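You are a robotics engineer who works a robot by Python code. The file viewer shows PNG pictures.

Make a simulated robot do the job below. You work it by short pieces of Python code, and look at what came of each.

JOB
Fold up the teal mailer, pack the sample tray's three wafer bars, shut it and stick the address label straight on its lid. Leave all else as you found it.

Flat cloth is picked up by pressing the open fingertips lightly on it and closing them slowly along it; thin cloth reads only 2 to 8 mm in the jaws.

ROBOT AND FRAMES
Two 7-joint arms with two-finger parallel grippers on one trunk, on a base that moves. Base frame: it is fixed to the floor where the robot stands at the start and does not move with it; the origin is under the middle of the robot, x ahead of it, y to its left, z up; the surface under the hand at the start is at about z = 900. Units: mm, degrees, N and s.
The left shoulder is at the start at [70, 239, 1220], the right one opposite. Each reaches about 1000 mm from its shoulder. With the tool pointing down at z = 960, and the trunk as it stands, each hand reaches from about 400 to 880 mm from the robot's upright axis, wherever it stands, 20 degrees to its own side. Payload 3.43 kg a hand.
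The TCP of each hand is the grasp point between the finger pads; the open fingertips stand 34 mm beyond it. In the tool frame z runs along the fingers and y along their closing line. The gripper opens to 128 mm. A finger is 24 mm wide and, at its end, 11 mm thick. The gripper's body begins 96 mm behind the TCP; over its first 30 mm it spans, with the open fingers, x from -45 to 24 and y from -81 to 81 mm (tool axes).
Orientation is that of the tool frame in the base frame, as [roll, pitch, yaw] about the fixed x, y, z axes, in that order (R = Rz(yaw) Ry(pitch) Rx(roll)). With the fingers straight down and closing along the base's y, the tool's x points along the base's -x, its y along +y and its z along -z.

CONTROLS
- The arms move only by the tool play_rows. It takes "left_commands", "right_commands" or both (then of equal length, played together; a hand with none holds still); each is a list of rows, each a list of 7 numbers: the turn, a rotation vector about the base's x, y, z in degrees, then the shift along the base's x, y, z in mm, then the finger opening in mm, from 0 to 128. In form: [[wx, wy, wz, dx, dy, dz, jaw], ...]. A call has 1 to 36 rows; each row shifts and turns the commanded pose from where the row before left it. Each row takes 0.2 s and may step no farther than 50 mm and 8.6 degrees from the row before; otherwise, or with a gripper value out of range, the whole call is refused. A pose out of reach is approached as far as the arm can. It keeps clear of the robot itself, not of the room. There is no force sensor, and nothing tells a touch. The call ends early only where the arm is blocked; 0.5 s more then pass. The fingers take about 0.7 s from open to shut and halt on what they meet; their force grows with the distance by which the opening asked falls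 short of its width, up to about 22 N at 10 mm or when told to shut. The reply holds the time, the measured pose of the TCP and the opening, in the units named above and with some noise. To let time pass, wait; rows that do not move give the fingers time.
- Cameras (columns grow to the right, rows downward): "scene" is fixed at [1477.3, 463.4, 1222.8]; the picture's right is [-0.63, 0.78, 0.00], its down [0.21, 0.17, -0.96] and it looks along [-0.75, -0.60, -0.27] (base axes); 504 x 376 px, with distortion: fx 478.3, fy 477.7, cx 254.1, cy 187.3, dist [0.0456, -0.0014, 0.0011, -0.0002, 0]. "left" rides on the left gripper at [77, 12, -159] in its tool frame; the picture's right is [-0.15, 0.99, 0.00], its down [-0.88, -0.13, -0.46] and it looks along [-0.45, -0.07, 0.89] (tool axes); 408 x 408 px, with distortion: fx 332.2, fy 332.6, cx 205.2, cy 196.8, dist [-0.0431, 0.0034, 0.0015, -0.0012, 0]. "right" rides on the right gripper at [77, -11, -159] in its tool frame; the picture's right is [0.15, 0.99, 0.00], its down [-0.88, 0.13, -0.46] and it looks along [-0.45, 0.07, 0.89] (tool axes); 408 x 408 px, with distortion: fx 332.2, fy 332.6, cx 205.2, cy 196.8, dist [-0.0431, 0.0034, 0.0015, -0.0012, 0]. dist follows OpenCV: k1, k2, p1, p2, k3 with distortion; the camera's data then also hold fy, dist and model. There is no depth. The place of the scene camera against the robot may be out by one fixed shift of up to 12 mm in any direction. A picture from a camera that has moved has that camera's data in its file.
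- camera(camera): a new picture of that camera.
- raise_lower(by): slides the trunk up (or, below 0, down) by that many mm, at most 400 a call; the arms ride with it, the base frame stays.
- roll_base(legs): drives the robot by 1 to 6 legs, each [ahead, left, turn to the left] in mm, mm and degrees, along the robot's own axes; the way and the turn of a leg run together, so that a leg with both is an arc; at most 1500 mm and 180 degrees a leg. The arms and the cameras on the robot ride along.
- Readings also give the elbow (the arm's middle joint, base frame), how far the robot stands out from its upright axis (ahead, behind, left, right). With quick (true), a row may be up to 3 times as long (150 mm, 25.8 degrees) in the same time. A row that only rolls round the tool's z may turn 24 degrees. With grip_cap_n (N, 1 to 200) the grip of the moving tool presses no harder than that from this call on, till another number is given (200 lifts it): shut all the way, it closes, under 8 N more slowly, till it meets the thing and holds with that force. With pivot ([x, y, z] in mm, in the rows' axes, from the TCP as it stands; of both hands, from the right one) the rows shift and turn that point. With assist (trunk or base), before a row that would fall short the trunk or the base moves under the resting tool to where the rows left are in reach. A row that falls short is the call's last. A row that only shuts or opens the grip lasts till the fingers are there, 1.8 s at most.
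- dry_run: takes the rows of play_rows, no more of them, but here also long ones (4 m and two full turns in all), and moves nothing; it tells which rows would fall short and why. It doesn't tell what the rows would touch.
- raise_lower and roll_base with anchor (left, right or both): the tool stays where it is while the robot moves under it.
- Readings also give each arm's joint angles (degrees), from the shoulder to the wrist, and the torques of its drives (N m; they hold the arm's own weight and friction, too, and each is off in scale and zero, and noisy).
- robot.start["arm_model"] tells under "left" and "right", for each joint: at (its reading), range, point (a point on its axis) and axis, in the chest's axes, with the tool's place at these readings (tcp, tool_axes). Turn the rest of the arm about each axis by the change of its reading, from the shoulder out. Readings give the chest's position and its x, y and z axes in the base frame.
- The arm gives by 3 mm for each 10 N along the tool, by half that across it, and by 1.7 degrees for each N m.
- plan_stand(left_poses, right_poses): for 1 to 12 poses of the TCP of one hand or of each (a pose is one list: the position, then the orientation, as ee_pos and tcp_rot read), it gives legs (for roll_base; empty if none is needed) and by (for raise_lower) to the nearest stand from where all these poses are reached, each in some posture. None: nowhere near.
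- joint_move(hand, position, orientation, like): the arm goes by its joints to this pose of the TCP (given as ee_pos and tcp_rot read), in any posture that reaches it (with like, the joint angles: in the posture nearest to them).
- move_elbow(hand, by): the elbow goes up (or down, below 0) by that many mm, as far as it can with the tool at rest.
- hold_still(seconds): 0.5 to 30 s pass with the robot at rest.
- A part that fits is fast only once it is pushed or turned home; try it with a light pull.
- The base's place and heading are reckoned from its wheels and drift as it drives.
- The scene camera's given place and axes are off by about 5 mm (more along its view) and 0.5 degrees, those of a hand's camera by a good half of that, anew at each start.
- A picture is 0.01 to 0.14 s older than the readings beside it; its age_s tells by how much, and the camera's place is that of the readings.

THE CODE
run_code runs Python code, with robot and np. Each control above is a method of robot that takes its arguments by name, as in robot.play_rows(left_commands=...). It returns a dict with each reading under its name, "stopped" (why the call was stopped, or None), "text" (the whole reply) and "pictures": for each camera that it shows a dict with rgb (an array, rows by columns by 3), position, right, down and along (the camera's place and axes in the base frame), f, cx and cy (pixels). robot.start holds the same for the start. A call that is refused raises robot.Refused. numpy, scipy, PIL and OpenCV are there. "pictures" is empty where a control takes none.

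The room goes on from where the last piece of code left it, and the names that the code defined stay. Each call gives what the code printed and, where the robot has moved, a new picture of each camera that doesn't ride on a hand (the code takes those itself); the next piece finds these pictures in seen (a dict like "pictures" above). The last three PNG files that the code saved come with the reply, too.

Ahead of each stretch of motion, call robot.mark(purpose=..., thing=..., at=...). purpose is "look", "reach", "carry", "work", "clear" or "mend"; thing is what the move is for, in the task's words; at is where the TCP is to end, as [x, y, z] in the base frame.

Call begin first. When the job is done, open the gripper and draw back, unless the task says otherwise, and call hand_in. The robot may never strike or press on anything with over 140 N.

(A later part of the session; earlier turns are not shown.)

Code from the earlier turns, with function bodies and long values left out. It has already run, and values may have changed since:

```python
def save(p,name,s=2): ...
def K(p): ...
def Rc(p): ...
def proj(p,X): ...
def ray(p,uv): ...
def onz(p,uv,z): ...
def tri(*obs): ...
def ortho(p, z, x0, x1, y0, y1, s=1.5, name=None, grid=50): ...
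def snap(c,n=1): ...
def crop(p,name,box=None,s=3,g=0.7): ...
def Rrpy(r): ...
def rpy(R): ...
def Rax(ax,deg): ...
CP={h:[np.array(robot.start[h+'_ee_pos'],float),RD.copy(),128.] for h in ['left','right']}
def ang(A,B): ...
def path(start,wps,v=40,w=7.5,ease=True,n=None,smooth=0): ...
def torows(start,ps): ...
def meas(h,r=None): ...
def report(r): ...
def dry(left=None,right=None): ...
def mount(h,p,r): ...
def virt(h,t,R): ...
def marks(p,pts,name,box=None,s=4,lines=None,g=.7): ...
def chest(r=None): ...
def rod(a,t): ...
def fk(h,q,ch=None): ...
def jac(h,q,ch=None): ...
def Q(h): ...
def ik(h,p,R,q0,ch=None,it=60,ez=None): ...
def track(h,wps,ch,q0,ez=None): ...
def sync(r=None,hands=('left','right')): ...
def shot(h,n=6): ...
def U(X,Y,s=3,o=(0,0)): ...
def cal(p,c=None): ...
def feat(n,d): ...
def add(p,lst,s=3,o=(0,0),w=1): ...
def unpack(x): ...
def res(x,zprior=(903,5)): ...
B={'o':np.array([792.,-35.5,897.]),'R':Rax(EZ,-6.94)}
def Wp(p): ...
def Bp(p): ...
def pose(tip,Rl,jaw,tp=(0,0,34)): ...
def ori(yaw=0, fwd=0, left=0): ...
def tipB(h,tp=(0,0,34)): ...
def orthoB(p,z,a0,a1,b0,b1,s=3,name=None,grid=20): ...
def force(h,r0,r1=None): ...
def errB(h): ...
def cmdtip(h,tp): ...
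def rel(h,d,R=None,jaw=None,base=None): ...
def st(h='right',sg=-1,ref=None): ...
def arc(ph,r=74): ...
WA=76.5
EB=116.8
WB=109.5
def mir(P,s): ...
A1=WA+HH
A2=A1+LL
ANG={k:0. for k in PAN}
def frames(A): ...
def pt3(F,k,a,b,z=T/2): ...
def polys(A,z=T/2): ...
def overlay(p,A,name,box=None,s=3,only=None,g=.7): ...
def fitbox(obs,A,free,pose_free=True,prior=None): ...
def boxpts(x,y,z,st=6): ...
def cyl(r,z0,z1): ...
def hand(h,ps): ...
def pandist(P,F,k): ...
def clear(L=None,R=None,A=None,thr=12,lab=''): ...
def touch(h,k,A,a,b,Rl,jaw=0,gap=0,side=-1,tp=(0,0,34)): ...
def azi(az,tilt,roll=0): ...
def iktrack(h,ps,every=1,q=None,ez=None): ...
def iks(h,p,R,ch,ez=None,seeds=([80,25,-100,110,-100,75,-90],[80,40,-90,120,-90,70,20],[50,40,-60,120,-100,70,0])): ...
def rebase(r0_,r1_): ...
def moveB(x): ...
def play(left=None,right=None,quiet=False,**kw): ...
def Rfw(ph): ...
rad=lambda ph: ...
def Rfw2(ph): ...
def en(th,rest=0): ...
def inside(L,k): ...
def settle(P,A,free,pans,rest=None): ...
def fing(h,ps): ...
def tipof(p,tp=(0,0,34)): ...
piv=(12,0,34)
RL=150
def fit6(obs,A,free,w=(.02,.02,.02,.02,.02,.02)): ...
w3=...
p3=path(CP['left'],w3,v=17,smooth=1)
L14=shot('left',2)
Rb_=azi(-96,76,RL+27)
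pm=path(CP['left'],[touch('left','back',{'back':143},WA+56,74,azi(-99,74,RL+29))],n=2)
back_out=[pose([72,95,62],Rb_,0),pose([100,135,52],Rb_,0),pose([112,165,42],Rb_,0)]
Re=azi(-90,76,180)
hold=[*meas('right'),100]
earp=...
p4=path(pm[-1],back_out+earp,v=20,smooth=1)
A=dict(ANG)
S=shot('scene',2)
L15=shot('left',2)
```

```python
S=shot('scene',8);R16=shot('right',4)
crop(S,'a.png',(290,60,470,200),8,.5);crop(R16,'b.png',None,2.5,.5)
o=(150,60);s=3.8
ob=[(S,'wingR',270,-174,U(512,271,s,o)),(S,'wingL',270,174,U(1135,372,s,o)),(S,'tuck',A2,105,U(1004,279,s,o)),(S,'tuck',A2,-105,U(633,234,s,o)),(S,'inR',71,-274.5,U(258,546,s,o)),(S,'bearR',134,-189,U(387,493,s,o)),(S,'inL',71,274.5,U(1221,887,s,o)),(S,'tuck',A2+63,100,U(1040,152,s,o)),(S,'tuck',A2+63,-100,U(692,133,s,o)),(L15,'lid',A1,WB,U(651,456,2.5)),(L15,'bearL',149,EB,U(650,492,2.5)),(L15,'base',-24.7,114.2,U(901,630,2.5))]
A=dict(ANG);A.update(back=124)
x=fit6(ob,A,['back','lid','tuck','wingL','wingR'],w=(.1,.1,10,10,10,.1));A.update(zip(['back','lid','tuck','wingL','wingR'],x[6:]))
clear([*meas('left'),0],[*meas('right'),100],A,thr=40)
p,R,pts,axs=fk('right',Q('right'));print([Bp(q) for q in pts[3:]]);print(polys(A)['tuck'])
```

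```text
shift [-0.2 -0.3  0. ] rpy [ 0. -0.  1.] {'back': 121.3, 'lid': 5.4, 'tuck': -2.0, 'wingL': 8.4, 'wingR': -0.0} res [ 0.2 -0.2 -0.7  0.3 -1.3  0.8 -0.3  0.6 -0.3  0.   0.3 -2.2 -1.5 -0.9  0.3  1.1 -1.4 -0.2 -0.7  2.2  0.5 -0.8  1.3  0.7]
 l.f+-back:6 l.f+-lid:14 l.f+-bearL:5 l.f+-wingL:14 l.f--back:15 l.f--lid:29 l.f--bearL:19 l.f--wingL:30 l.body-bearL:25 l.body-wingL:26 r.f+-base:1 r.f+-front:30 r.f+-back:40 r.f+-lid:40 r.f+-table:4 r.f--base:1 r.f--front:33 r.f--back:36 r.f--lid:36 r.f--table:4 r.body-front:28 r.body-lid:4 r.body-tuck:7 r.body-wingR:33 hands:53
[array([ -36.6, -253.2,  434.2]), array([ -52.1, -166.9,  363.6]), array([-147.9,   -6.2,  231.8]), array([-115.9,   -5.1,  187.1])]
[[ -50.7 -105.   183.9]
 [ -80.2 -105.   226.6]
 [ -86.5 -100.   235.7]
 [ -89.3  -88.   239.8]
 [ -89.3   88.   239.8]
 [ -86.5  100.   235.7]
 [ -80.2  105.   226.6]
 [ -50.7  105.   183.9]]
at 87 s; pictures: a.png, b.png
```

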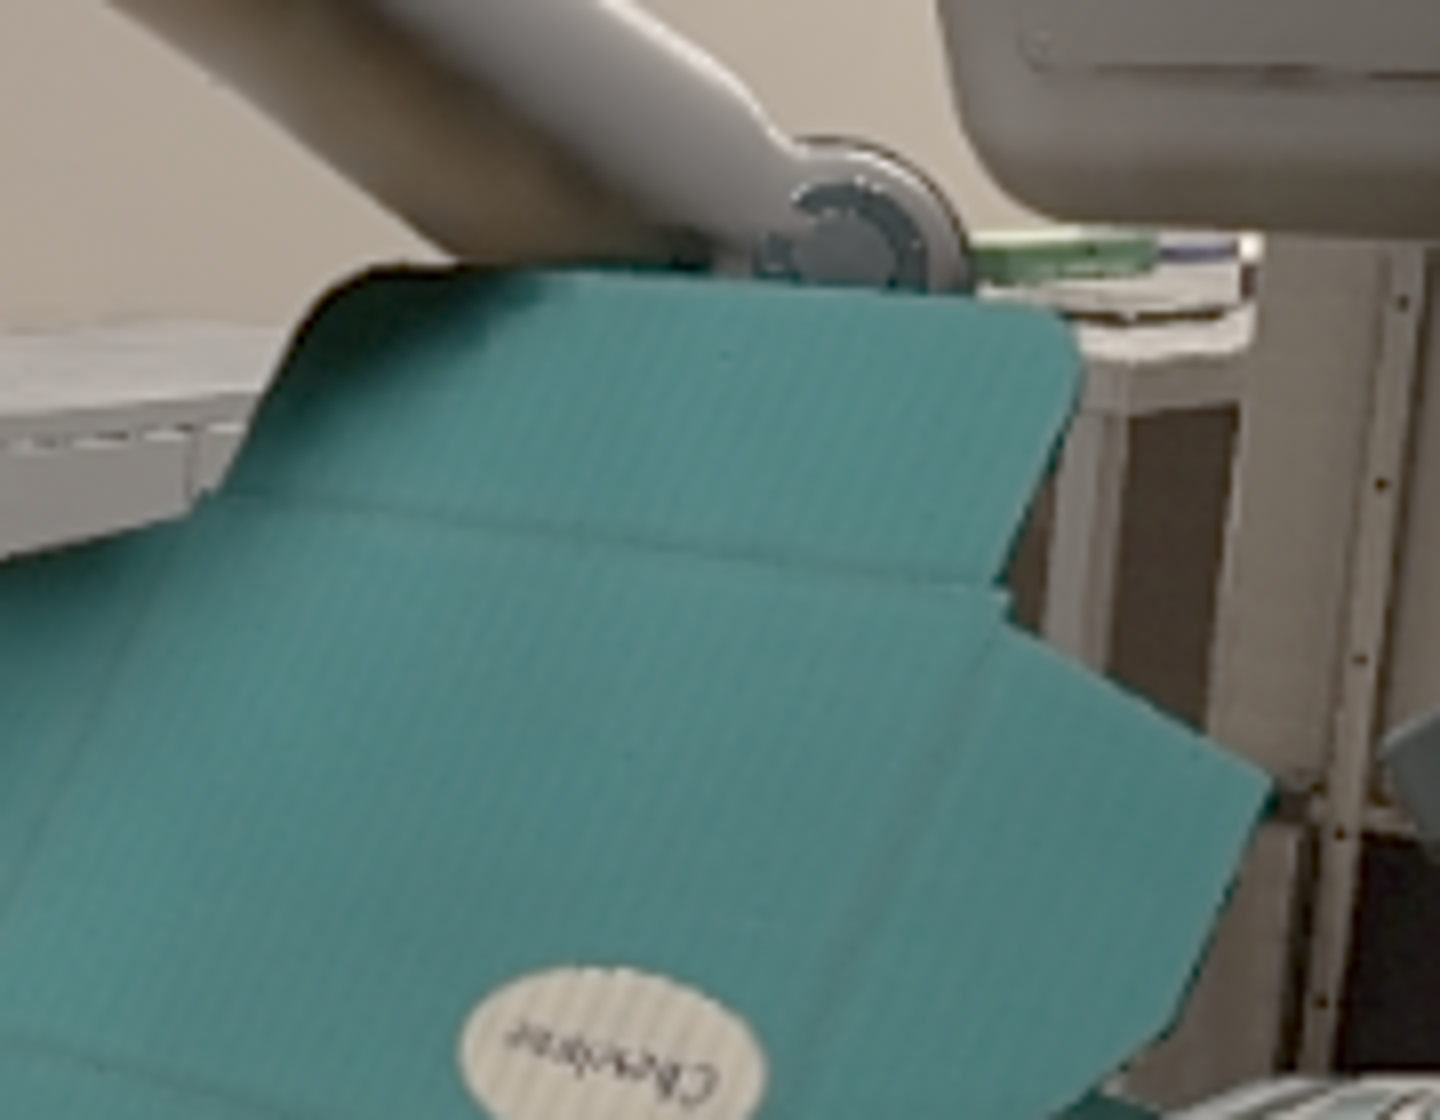

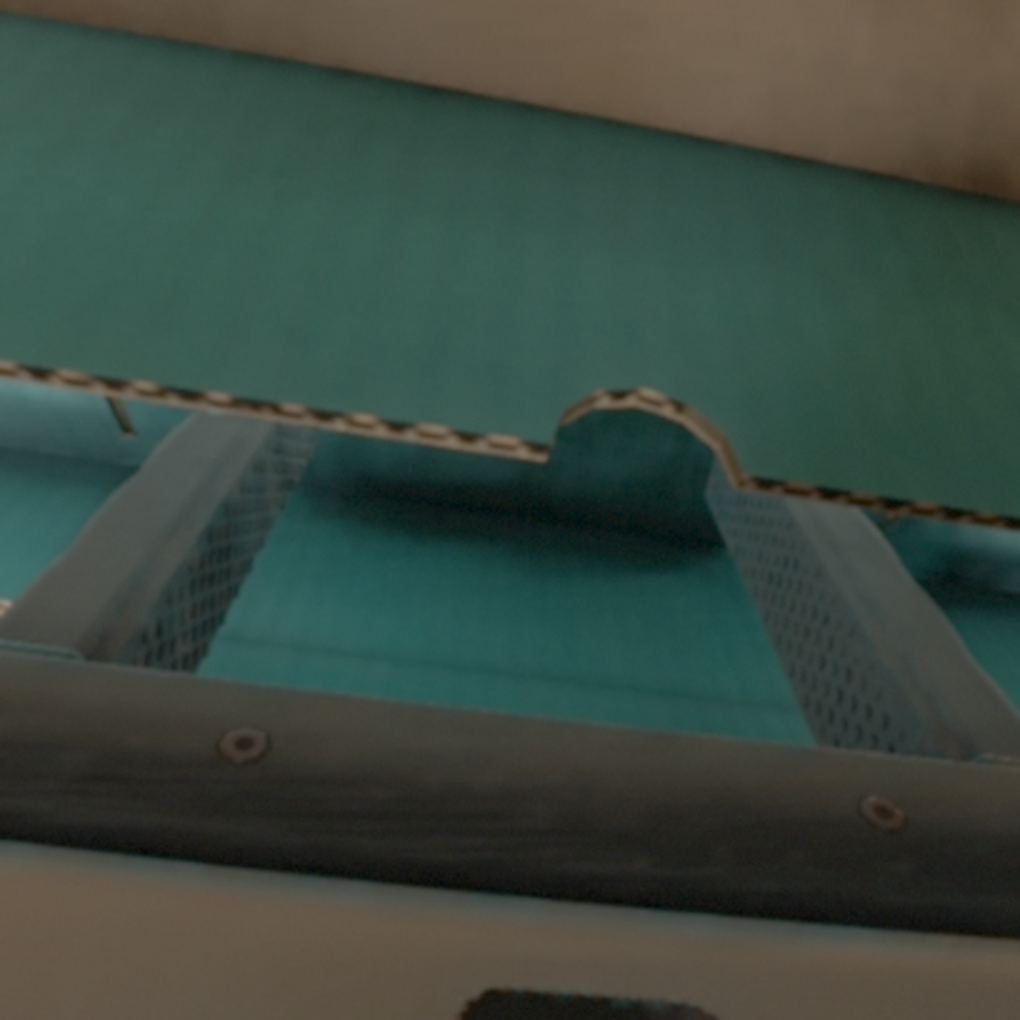

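```python
moveB([-0.2,-0.3,0.6]);ANG.update(wingL=8,lid=4)
pl=path(CP['left'],[touch('left','back',{'back':72},WA+50,80,azi(-98,82,180))],n=9)
c=tipB('right',piv); print(c,cmdtip('right',piv))
cc=cmdtip('right',piv); cc[:2]=c[:2]*.5+cc[:2]*.5; cc[2]=-5.5
Rw=B['R'].T@CP['right'][1]@ori(0,35).T
pr=[pose(cc,Rw@ori(0,t),100,piv) for t in (33,29,24,19,14,9,4,1,0)]
robot.mark(purpose='mend',thing='back wall: bring it back from too deep a fold',at=list(pr[-1][0]))
r=play(pl,pr); print(errB('left'),tipB('left'),errB('right'),tipB('right'))
A=dict(ANG);A.update(back=72)
S=shot('scene',2);L16=shot('left',2)
overlay(S,A,'a.png',(100,30,504,340),3.5,only=['wingL','lid','base','back','tuck','bearL','inR']);overlay(L16,A,'b.png',None,2.5,only=['wingL','lid','base','back','bearL','inR'])
```

```text
B [717.7  53.1 900. ] -9.32
[ 1.1 -1.2  3.7] [ 3.2 -1.9 -5.3]
left pos [846.7 145.5 949.7] err [ 0.8 -1.4  1. ] rot err [ 0.  -0.3  0.1] gap 0.0 q [  60   28  -88   48  -14   76 -116] elbow [ 638  488 1144]
right pos [730.8  50.8 935.2] err [-0.6  1.2  6.7] rot err [0.  0.1 0.2] gap 99.3 q [  94   10 -122   96  -89   58  -95] elbow [ 636 -221 1349]
clock 89.4 stopped None chest [180.7, 126.0, 1336.9]
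[ 1.  -1.3  1. ] [107.7  78.7  44.9] [-0.8  1.1  6.7] [13.2 -0.1  1.2]
at 89 s; pictures: scene, a.png, b.png
```

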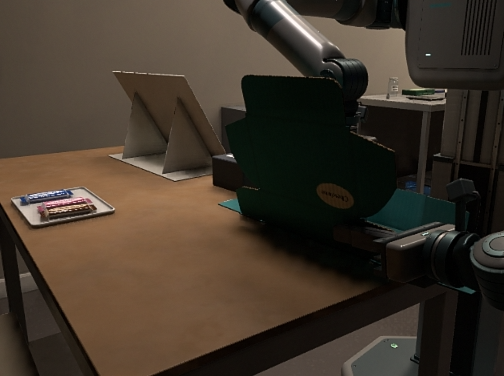

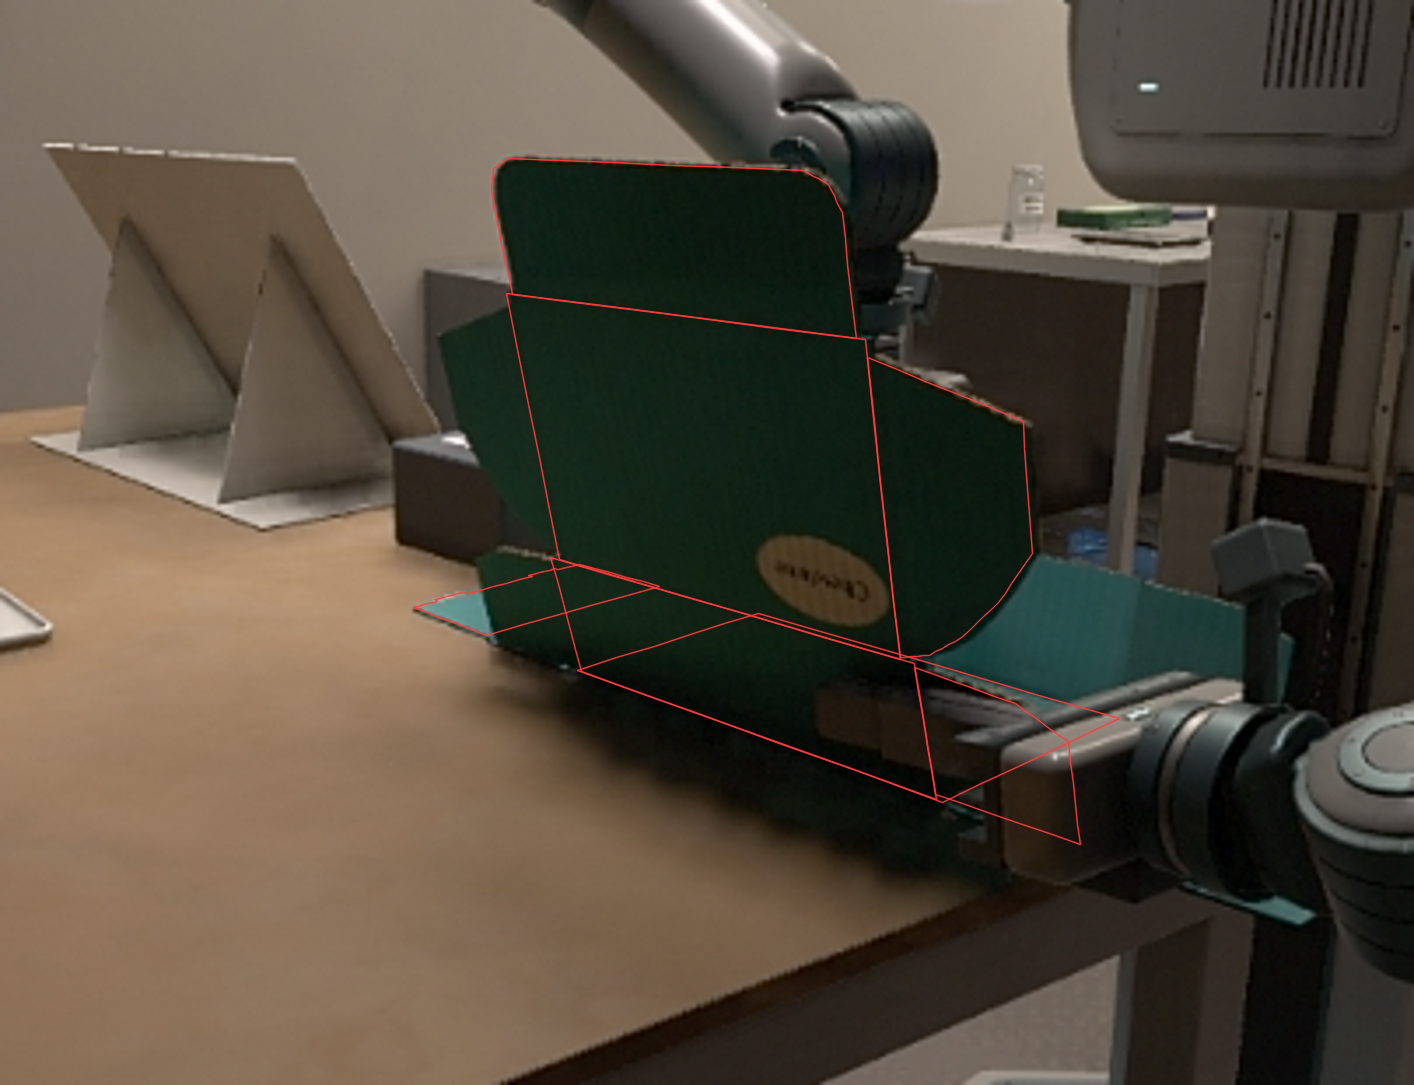

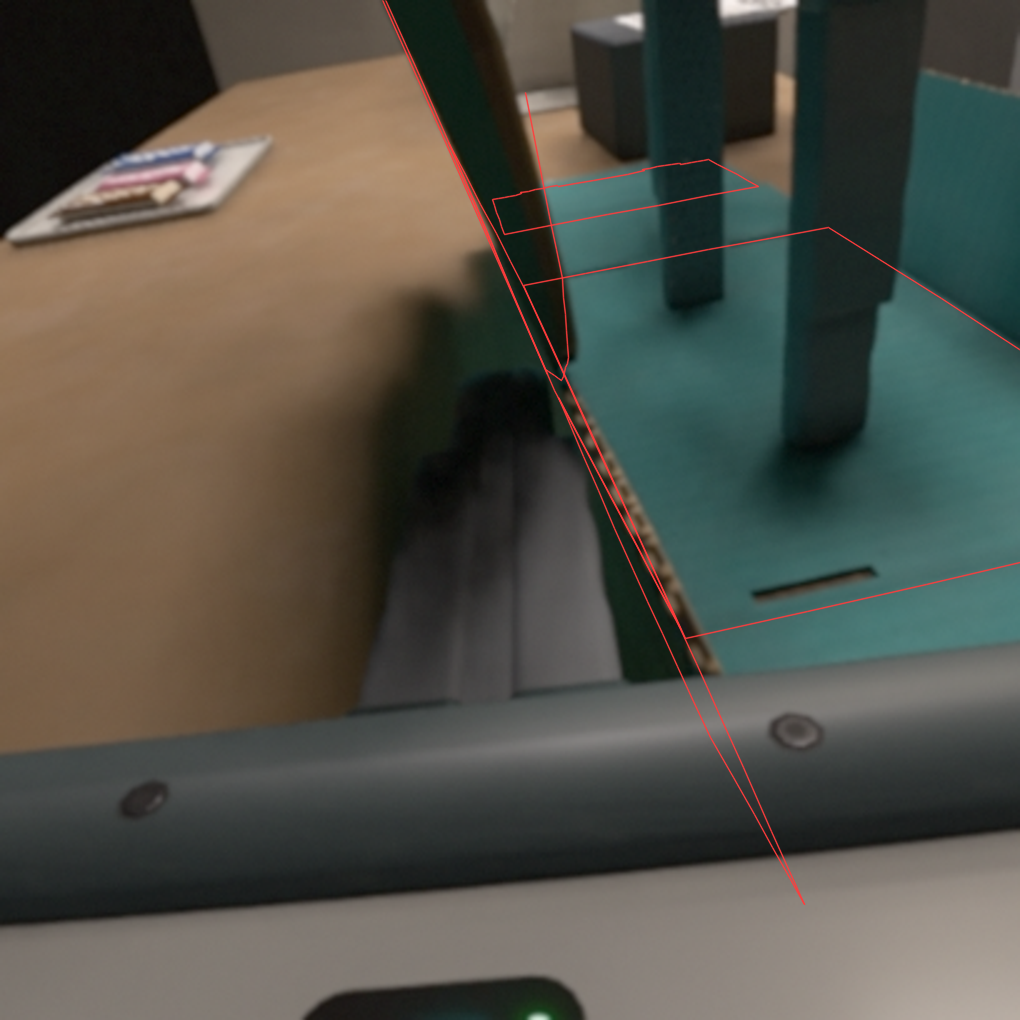

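```python
pl=path(CP['left'],[pose([128,100,36],azi(-97,82,180),0),pose([138,150,30],azi(-92,80,180),0)],v=20,smooth=1)
robot.mark(purpose='reach',thing='back left ear',at=list(pl[-1][0]))
r=play(left=pl,quiet=True); print(errB('left'),tipB('left'))
A=dict(ANG);A.update(back=60)
S=shot('scene',2);L17=shot('left',2)
overlay(S,A,'a.png',(100,30,504,340),3.5,only=['wingL','lid','base','back','tuck','bearL','inR']);overlay(L17,A,'b.png',None,2.5,only=['wingL','lid','base','back','bearL','inR'])
```

```text
[ 1.1 -3.2 -0.3] [139.  146.8  29.7]
at 91 s; pictures: scene, a.png, b.png
```

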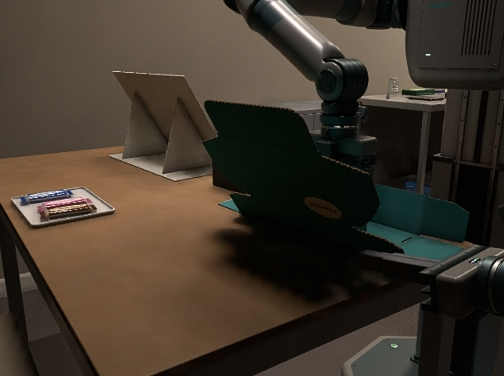

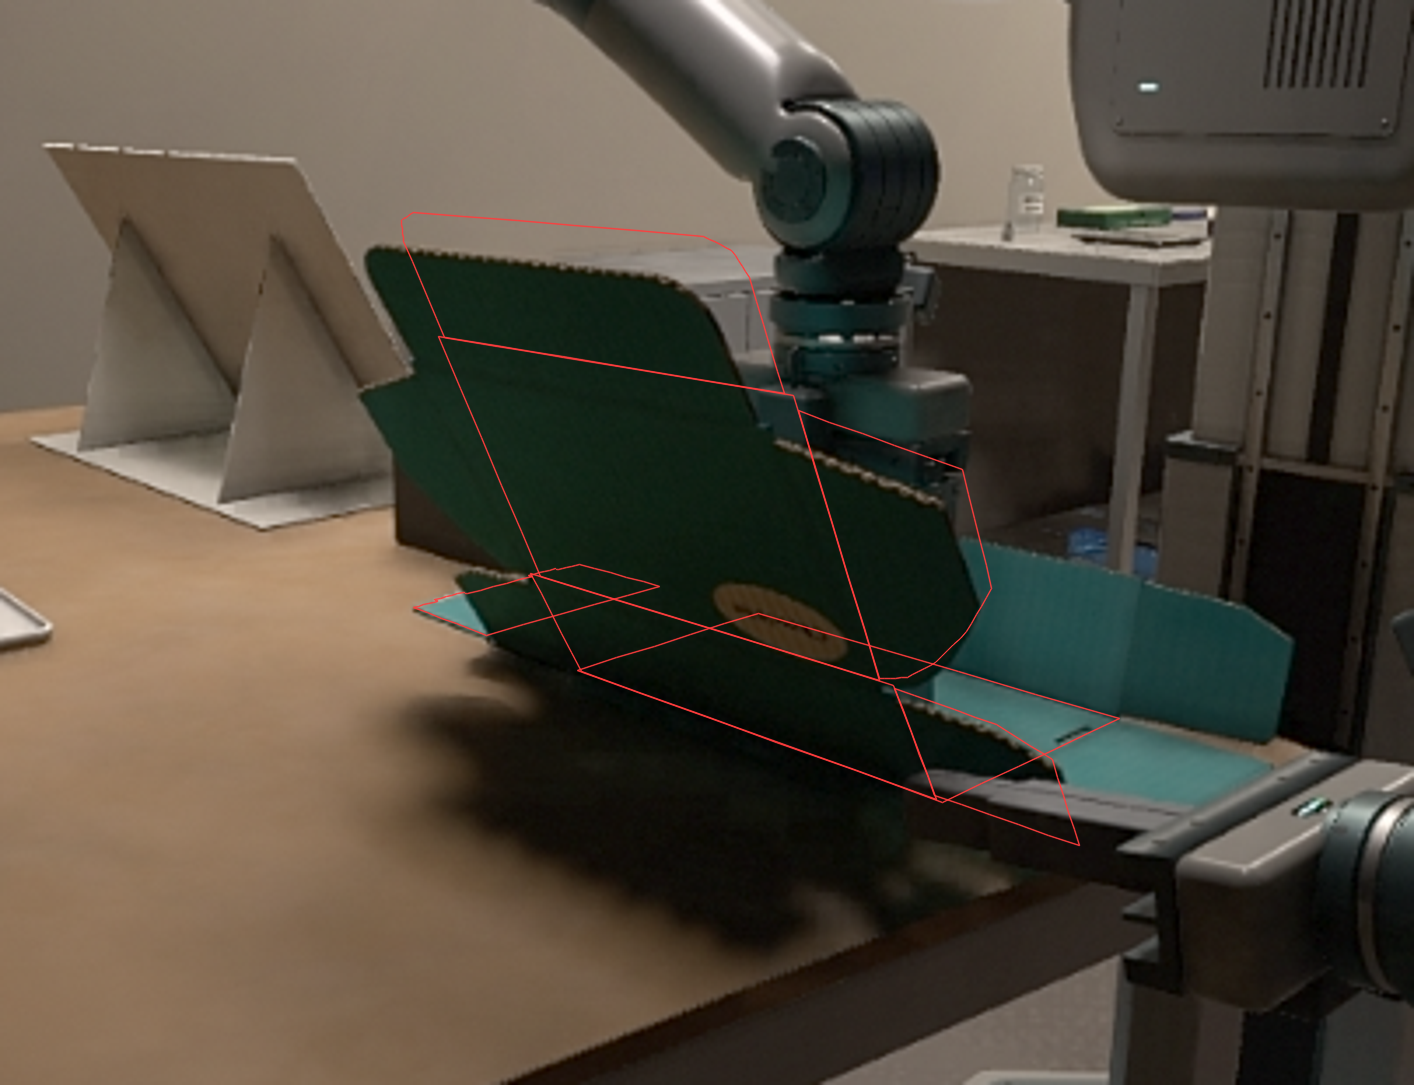

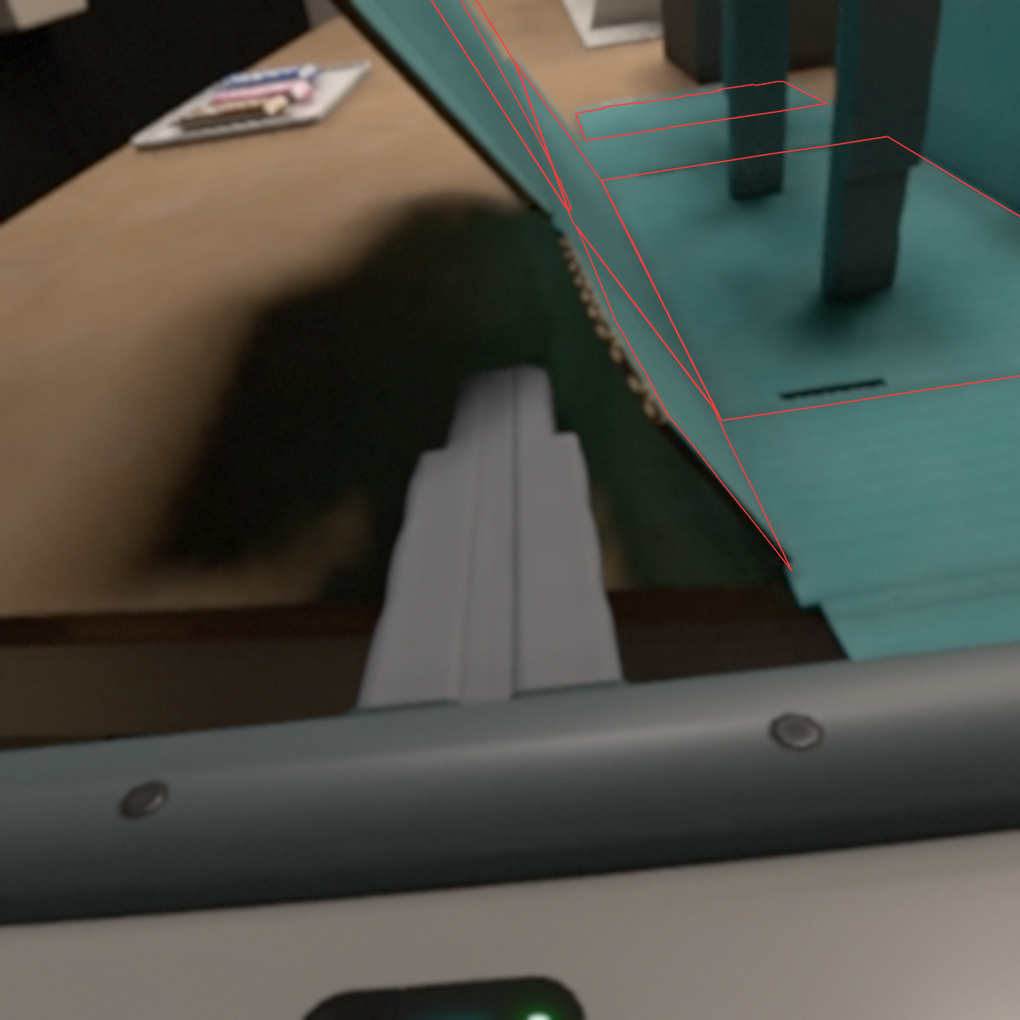

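```python
o=(100,30);s=3.5
ob=[(S,'wingR',270,-174,U(359,390,s,o)),(S,'wingL',270,174,U(945,498,s,o)),(S,'tuck',A2,105,U(759,427,s,o)),(S,'inR',71,-274.5,U(413,607,s,o)),(S,'bearR',134,-189,U(455,580,s,o)),(S,'fearL',-134,189,U(1293,642,s,o)),(L17,'bearL',134,189,U(661,420,2.5)),(L17,'bearL',149,EB,U(562,236,2.5)),(L17,'base',56,114.2,U(781,396,2.5)),(L17,'base',24.7,114.2,U(885,382,2.5))]
fr=['back','lid','wingL','bearL','fearL']
x=fit6(ob,{**ANG,'back':56},fr,w=(.3,.3,10,10,10,.5));ANG.update(zip(fr,x[6:]))
earp=[touch('left','bearL',{'back':bw,'bearL':e},WA+42,EB+rr,Re) for e,bw,rr in ((5,58,48),(30,68,50),(58,70,50),(85,60,52),(110,50,52),(132,44,52),(152,40,52))]
p4=path(CP['left'],earp,v=20,smooth=1)
for p in p4: clear(p,[*meas('right'),100],{**ANG,'back':45,'bearL':150},thr=12,lab=tipof(p))
dry(p4)
robot.mark(purpose='work',thing='back left ear',at=list(p4[-1][0]))
r=play(left=p4,quiet=True); print(errB('left'),tipB('left'),errB('right'))
A={**ANG,'back':42,'bearL':150}
S=shot('scene',2);L18=shot('left',2)
overlay(S,A,'a.png',(100,30,504,340),3.5,only=['wingL','lid','base','back','tuck','bearL','inR']);overlay(L18,A,'b.png',None,2.5,only=['wingL','lid','base','back','bearL','inR'])
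```

```text
shift [0.7 0.5 0. ] rpy [ 0.  -0.   0.2] {'back': 56.8, 'lid': 1.4, 'wingL': 8.0, 'bearL': 1.4, 'fearL': -17.0} res [-0.3  0.  -1.5 -0.9 -0.6 -1.2 -0.2  0.2 -0.8 -2.  -1.4 -1.4  0.   0.1  0.3  0.7  0.7  1.8  0.5  1.2]
[128.2 155.6  30. ] r.f+-base:0 r.f+-table:1 r.f--base:0 r.f--table:1 hands:128
[114.7 162.2  31. ] r.f+-base:0 r.f+-table:1 r.f--base:0 r.f--table:1 hands:122
[ 98.5 166.3  36.2] r.f+-base:0 r.f+-table:1 r.f--base:0 r.f--table:1 hands:116
[ 82.5 165.3  43.4] r.f+-base:0 r.f+-table:1 r.f--base:0 r.f--table:1 hands:107
[ 68.  158.3  49.6] r.f+-base:0 r.f+-table:1 r.f--base:0 r.f--table:1 hands:94
[ 58.1 146.   55.5] r.f+-base:0 r.f+-table:1 r.f--base:0 r.f--table:1 hands:80
[ 55.6 130.4  60.9] r.f+-base:0 r.f+-table:1 r.f--base:0 r.f--table:1 hands:64
[ 60.4 113.9  63.9] r.f+-base:0 r.f+-table:1 r.f--base:0 r.f--table:1 hands:51
[69.2 98.4 63.5] r.f+-base:0 r.f+-table:1 r.f--base:0 r.f--table:1 hands:45
[78.3 85.8 60.2] l.f--bearL:6 r.f+-base:0 r.f+-table:1 r.f--base:0 r.f--table:1 hands:47
[85.1 77.4 56.3] l.f+-bearL:2 l.f--bearL:0 r.f+-base:0 r.f+-table:1 r.f--base:0 r.f--table:1 hands:51
every row is in reach
[ 0.5 -0.9  0.6] [85.6 76.5 57.1] [-0.9  1.2  6.7]
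at 94 s; pictures: scene, a.png, b.png
```

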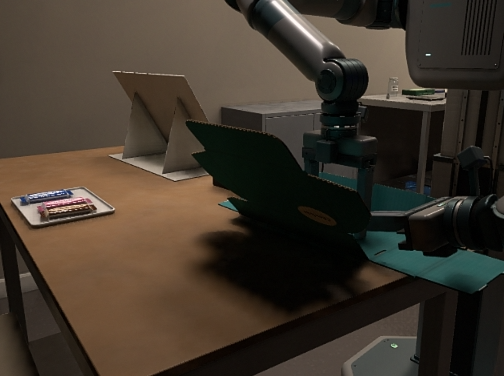

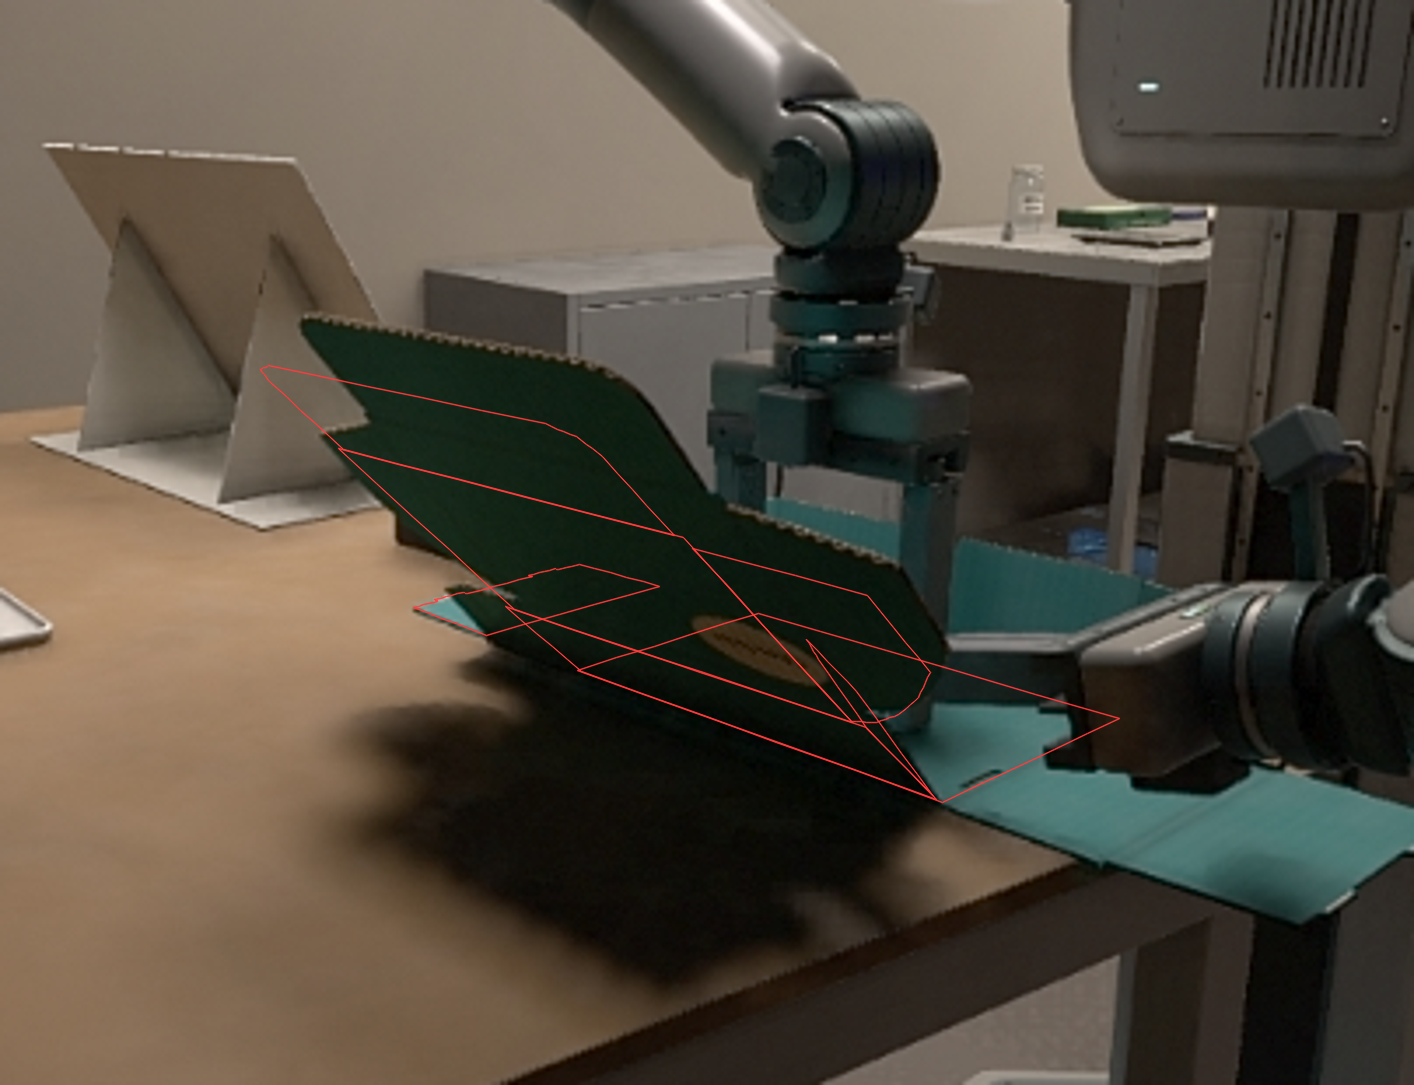

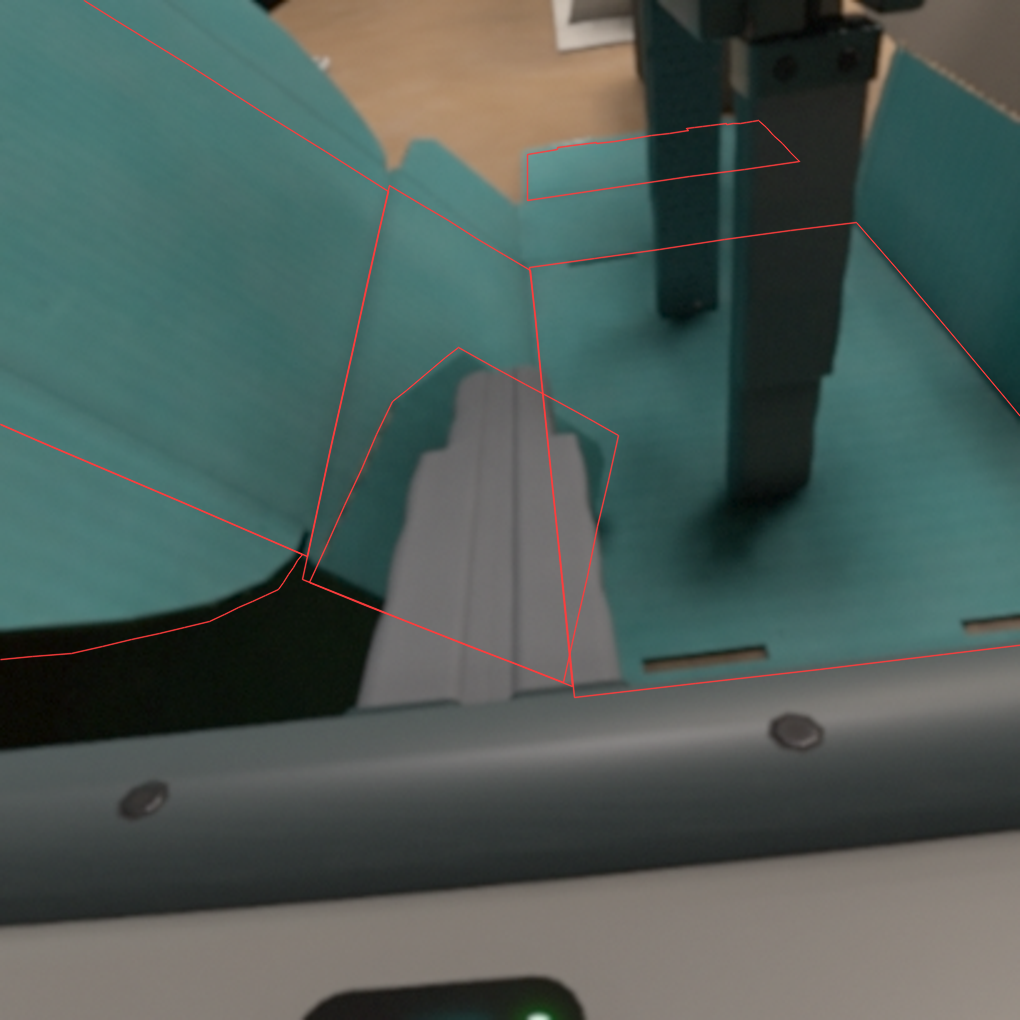

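```python
ANG.update(bearL=80,back=56)
out=[pose([62,112,62],Re,0),pose([48,160,56],Re,0),pose([0,200,50],Re,0),pose([-95,212,45],Re,0),pose([-128,192,42],Re,0)]
pa=path(CP['left'],out,v=36,smooth=1)
earp=[touch('left','fearL',{'front':bw,'fearL':e},-WA-40,EB+rr,Re) for e,bw,rr in ((-18,80,50),(10,86,50),(35,89,50),(60,88,50),(85,83,52),(110,76,52),(132,72,52),(153,69,52))]
p5=path(pa[-1],earp,v=20,smooth=1)
for p in pa[2:]: clear(p,[*meas('right'),100],ANG,thr=12,lab=tipof(p))
for p in p5[-4:]: clear(p,[*meas('right'),100],{**ANG,'front':70,'fearL':150},thr=12,lab=tipof(p))
d=dry(pa+p5); iktrack('left',pa+p5,5)
if 'every row' in d['text']:
    robot.mark(purpose='work',thing='front left ear',at=list(p5[-1][0]))
    r=play(left=pa+p5,quiet=True); print(errB('left'),tipB('left'),errB('right'))
    A={**ANG,'front':70,'fearL':150}
    S=shot('scene',2);L19=shot('left',2)
    overlay(S,A,'a.png',(250,120,504,340),5,only=['base','front','fearL','bearL']);overlay(L19,A,'b.png',None,2.5,only=['base','back','bearL','front','fearL'])
```

```text
[ 48.8 147.1  57.5] r.f+-base:0 r.f+-table:1 r.f--base:0 r.f--table:1 hands:78
[ 31.  172.   54.1] r.f+-base:0 r.f+-table:1 r.f--base:0 r.f--table:1 hands:102
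[  6.6 190.7  51.2] r.f+-base:0 r.f+-table:1 r.f--base:0 r.f--table:1 hands:121
[-22.3 201.4  49. ] r.f+-base:0 r.f+-table:1 r.f--base:0 r.f--table:1 hands:132
[-53.6 206.8  47.2] r.f+-base:0 r.f+-table:1 r.f--base:0 r.f--table:1 hands:144
[-84.7 207.2  45.4] r.f+-base:0 r.f+-table:1 r.f--base:0 r.f--table:1 hands:156
[-110.5  200.9   43.5] l.f--fearL:12 r.f+-base:0 r.f+-table:1 r.f--base:0 r.f--table:1 hands:164
[-128.  192.   42.] l.f--fearL:9 r.f+-base:0 r.f+-table:1 r.f--base:0 r.f--table:1 hands:169
[-35.2 115.7  49.5] r.f+-base:0 r.f+-table:1 r.f--base:0 r.f--table:1 hands:52
[-41.6  98.9  51.8] r.f+-base:0 r.f+-table:1 r.f--base:0 r.f--table:1 hands:42
[-50.6  85.2  52. ] l.f+-fearL:8 r.f+-base:0 r.f+-table:1 r.f--base:0 r.f--table:1 hands:42
[-58.2  76.3  51.1] l.f+-fearL:0 l.f--fearL:6 r.f+-base:0 r.f+-table:1 r.f--base:0 r.f--table:1 hands:47
every row is in reach
l 0 e0 [  61   42  -90   74  -16   54 -110] [ 606  576 1171]
l 5 e0 [  55   58  -89   85  -16   57 -116] [ 528  672 1190]
l 10 e0 [  47   66  -89  103  -17   46 -122] [ 474  711 1198]
l 15 e0 [  52   58  -88   94  -18   49 -116] [ 518  676 1181]
l 20 e0 [  54   53  -90   99  -20   39 -111] [ 544  647 1169]
l 21 e0 [  53   53  -90  100  -21   37 -111] [ 544  646 1166]
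[ 0.8 -2.4  1.1] [-57.3  73.8  52.3] [-0.5  1.7  6.7]
at 99 s; pictures: scene, a.png, b.png
```

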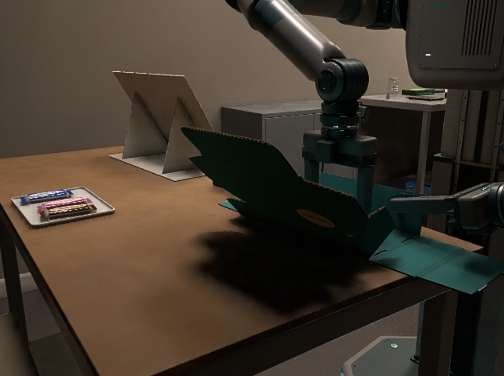

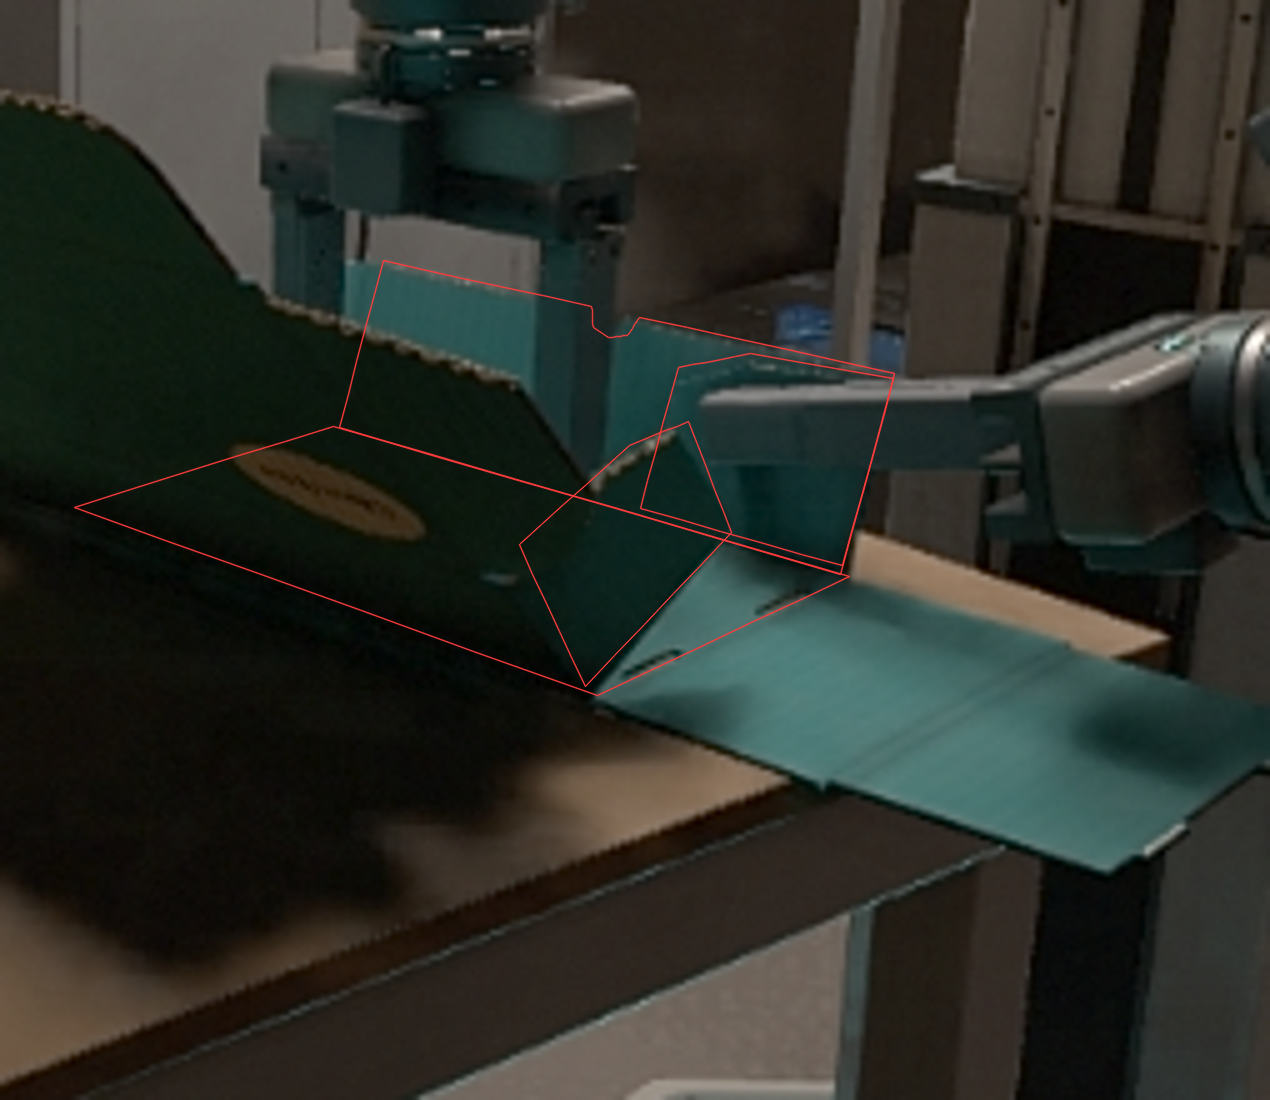

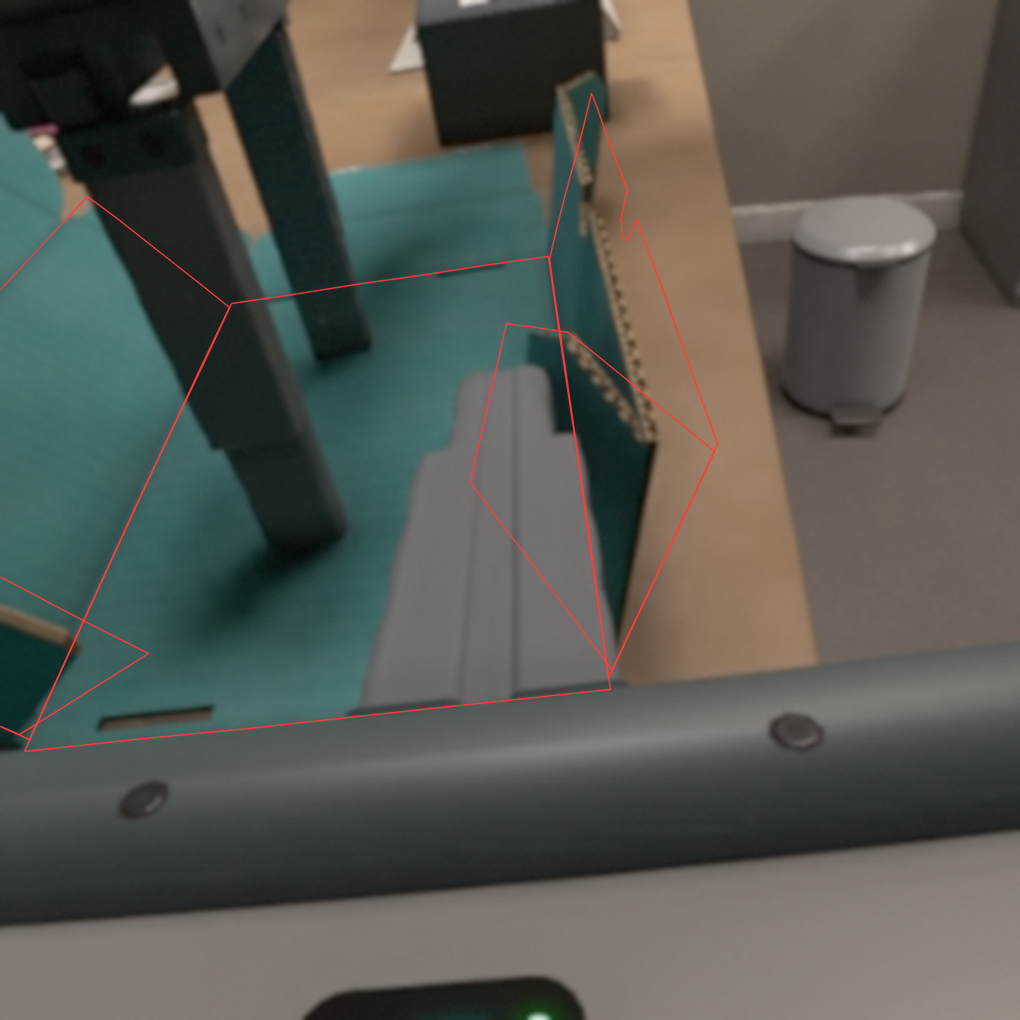

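```python
ANG.update(back=45,front=81,fearL=88,bearL=83,fearR=-20,lid=1)
pl=path(CP['left'],[pose([-40,112,56],Re,0),pose([-28,160,72],azi(-80,66,150),0),pose([5,165,115],azi(-60,35,85),20),pose([40,124,125],ori(0,12),46)],v=40,smooth=2)
pr=path(CP['right'],[pose([10,-8,50],ori(),90),pose([-15,-60,110],ori(),50),pose([-110,-160,105],ori(0,5),0),pose([-135,-178,70],ori(0,8),0)],v=30,smooth=2)
pr=[CP['right']]*2+pr
print(len(pl),len(pr))
for i in range(3,max(len(pl),len(pr))): clear(pl[min(i,len(pl)-1)],pr[min(i,len(pr)-1)],lab=i,thr=14)
dry(pl,pr);iktrack('left',pl,5);iktrack('right',pr,5)
for t,tp_ in((12,[62,117,60]),(55,[34,117,47]),(50,[34,117,45])):
    p=pose(tp_,ori(0,t),0); print(ik('left',p[0],p[1],[84,22,-115,115,-130,80,-70],None,80,1300)[:2])
```

```text
20 14
3 hands:87
4 hands:112
5 hands:143
6 hands:171
7 hands:196
8 hands:216
9 hands:232
10 hands:249
11 hands:265
12 hands:276
13 hands:274
14 hands:257
15 hands:240
16 hands:223
17 hands:208
18 hands:194
19 hands:186
every row is in reach
l 0 e0 [  55   54  -92   98  -18   40 -113] [ 545  652 1177]
l 5 e0 [  62   63  -92  107  -36   31 -122] [ 518  695 1228]
l 10 e0 [  87   60 -111  117  -79   30  -99] [ 561  677 1313]
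l 15 e0 [  98   47 -114  120 -103   50  -89] [ 625  605 1369]
l 19 e0 [ 103   29 -115  113  -99   67  -97] [ 678  491 1409]
r 0 e0 [  93   10 -123   95  -89   58  -96] [ 632 -220 1344]
r 5 e0 [ 100   18 -117  106  -87   64  -93] [ 611 -275 1398]
r 10 e0 [ 104   33 -120  132 -100   67  -79] [ 552 -373 1413]
r 13 e13 [  95   40 -118  141 -116   74  -71] [ 528 -412 1353]
(array([  85.5,   30. , -101.8,  106.5, -109.8,   75.2, -101.4]), np.float64(2.149632773787077e-13))
(array([  94.7,   12.7, -144. ,  129.7, -161. ,   89. ,  -35.7]), np.float64(40.82550170640341))
(array([  90.3,   21.4, -134.4,  129.3, -161. ,   85.7,  -49.6]), np.float64(28.866792393537622))
at 99 s; pictures: scene
```

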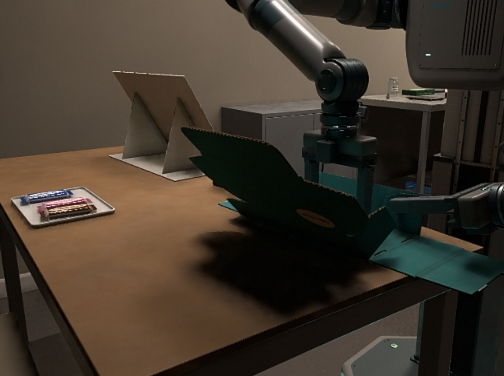

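```python
def scan(h,ps,ch=None,q0=None,ezs=(1050,1120,1180,1240,1300,1380)):
    out=[]
    for ez in ezs:
        q,e,pts=ik(h,ps[0],ps[1],[70,25,-100,115,-130,80,-70] if q0 is None else q0,ch,100,ez); out.append('e%.0f %s z%.0f'%(e,np.round(q).astype(int),pts[3,2]))
    print('\n'.join(out))
c0_,A0_=chest()
for dx,dz in ((0,0),(0,-120),(-60,0)):
    for t in (48,56):
        print(dx,dz,t); scan('left',pose([34,117,47],ori(0,t),0),(c0_+A0_@[dx,0,dz],A0_),ezs=np.array([1050,1150,1250,1330])+dz)
```

```text
0 0 48
e64 [  60   35  -94  130 -161   93  -87] z1145
e41 [  72   32 -109  129 -161   90  -74] z1209
e23 [  83   28 -123  129 -161   87  -62] z1273
e11 [  91   22 -133  129 -161   84  -51] z1321
0 0 56
e109 [  76   29 -120  131 -161   95  -64] z1219
e78 [  87   21 -136  130 -161   93  -48] z1289
e56 [  94   13 -144  130 -161   91  -37] z1334
e39 [  95   12 -144  130 -161   90  -34] z1344
0 -120 48
e8 [  52   30  -64  138 -161  110 -108] z988
e0 [  63   33  -77  138 -157  105  -96] z1053
e0 [  79   34  -96  138 -152   98  -81] z1142
e0 [  91   32 -110  138 -149   92  -70] z1214
0 -120 56
e55 [  64   34  -85  140 -161  105  -92] z1049
e34 [  73   34  -96  140 -161  103  -83] z1102
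e13 [  83   32 -108  140 -161  100  -72] z1162
e0 [  92   29 -118  140 -161   96  -62] z1216
-60 0 48
e50 [  56   34  -84  121 -161   86  -97] z1129
e28 [  68   33 -100  120 -161   83  -85] z1192
e9 [  81   30 -115  120 -161   79  -71] z1260
e0 [  90   25 -128  120 -161   75  -60] z1316
-60 0 56
e106 [  68   33 -105  122 -161   86  -78] z1183
e80 [  82   27 -123  122 -161   84  -62] z1258
e60 [  91   20 -136  121 -161   82  -49] z1317
e49 [  96   15 -144  121 -161   80  -40] z1352
at 99 s; pictures: none, as the robot has not moved
```

```python
pl=path(CP['left'],[pose([-40,112,56],Re,0),pose([-28,160,72],azi(-80,66,150),0),pose([15,165,118],azi(-70,33,90),20),pose([76,121,118],ori(0,-8),44)],v=40,smooth=2)
pr=path(CP['right'],[pose([10,-8,50],ori(),90),pose([-15,-60,110],ori(),50),pose([-105,-160,105],ori(0,0),0),pose([-132,-176,80],ori(0,0),0)],v=30,smooth=2)
pr=[CP['right']]*3+pr
d=dry(pl,pr)
robot.mark(purpose='reach',thing='back left ear (left hand), front right ear (right hand)',at=list(pl[-1][0]))
r=play(pl,pr); print(errB('left'),errB('right'))
S=shot('scene',3);L20=shot('left',3);R17=shot('right',3)
overlay(S,ANG,'a.png',(200,100,504,340),4.5,only=['base','front','fearL','bearL','back']);overlay(L20,ANG,'b.png',None,3);overlay(R17,ANG,'c.png',None,3)
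```

```text
every row is in reach
left pos [ 815.7  158.1 1055. ] err [-1.2 -1.3  3.3] rot err [-0.3  0.  -0. ] gap 44.5 q [ 100   23 -114   87  -72   75 -124] elbow [ 693  436 1396]
right pos [ 559.5  -99.9 1015.7] err [ 0.6 -0.7  1.7] rot err [-0.1 -0.2 -0.2] gap 18.4 q [ 105   36 -126  138 -102   64  -78] elbow [ 538 -397 1412]
clock 105.0 stopped None chest [183.1, 123.1, 1334.2]
[-1.  -1.5  3.3] [ 0.7 -0.6  1.7]
at 106 s; pictures: scene, a.png, b.png, c.png
```

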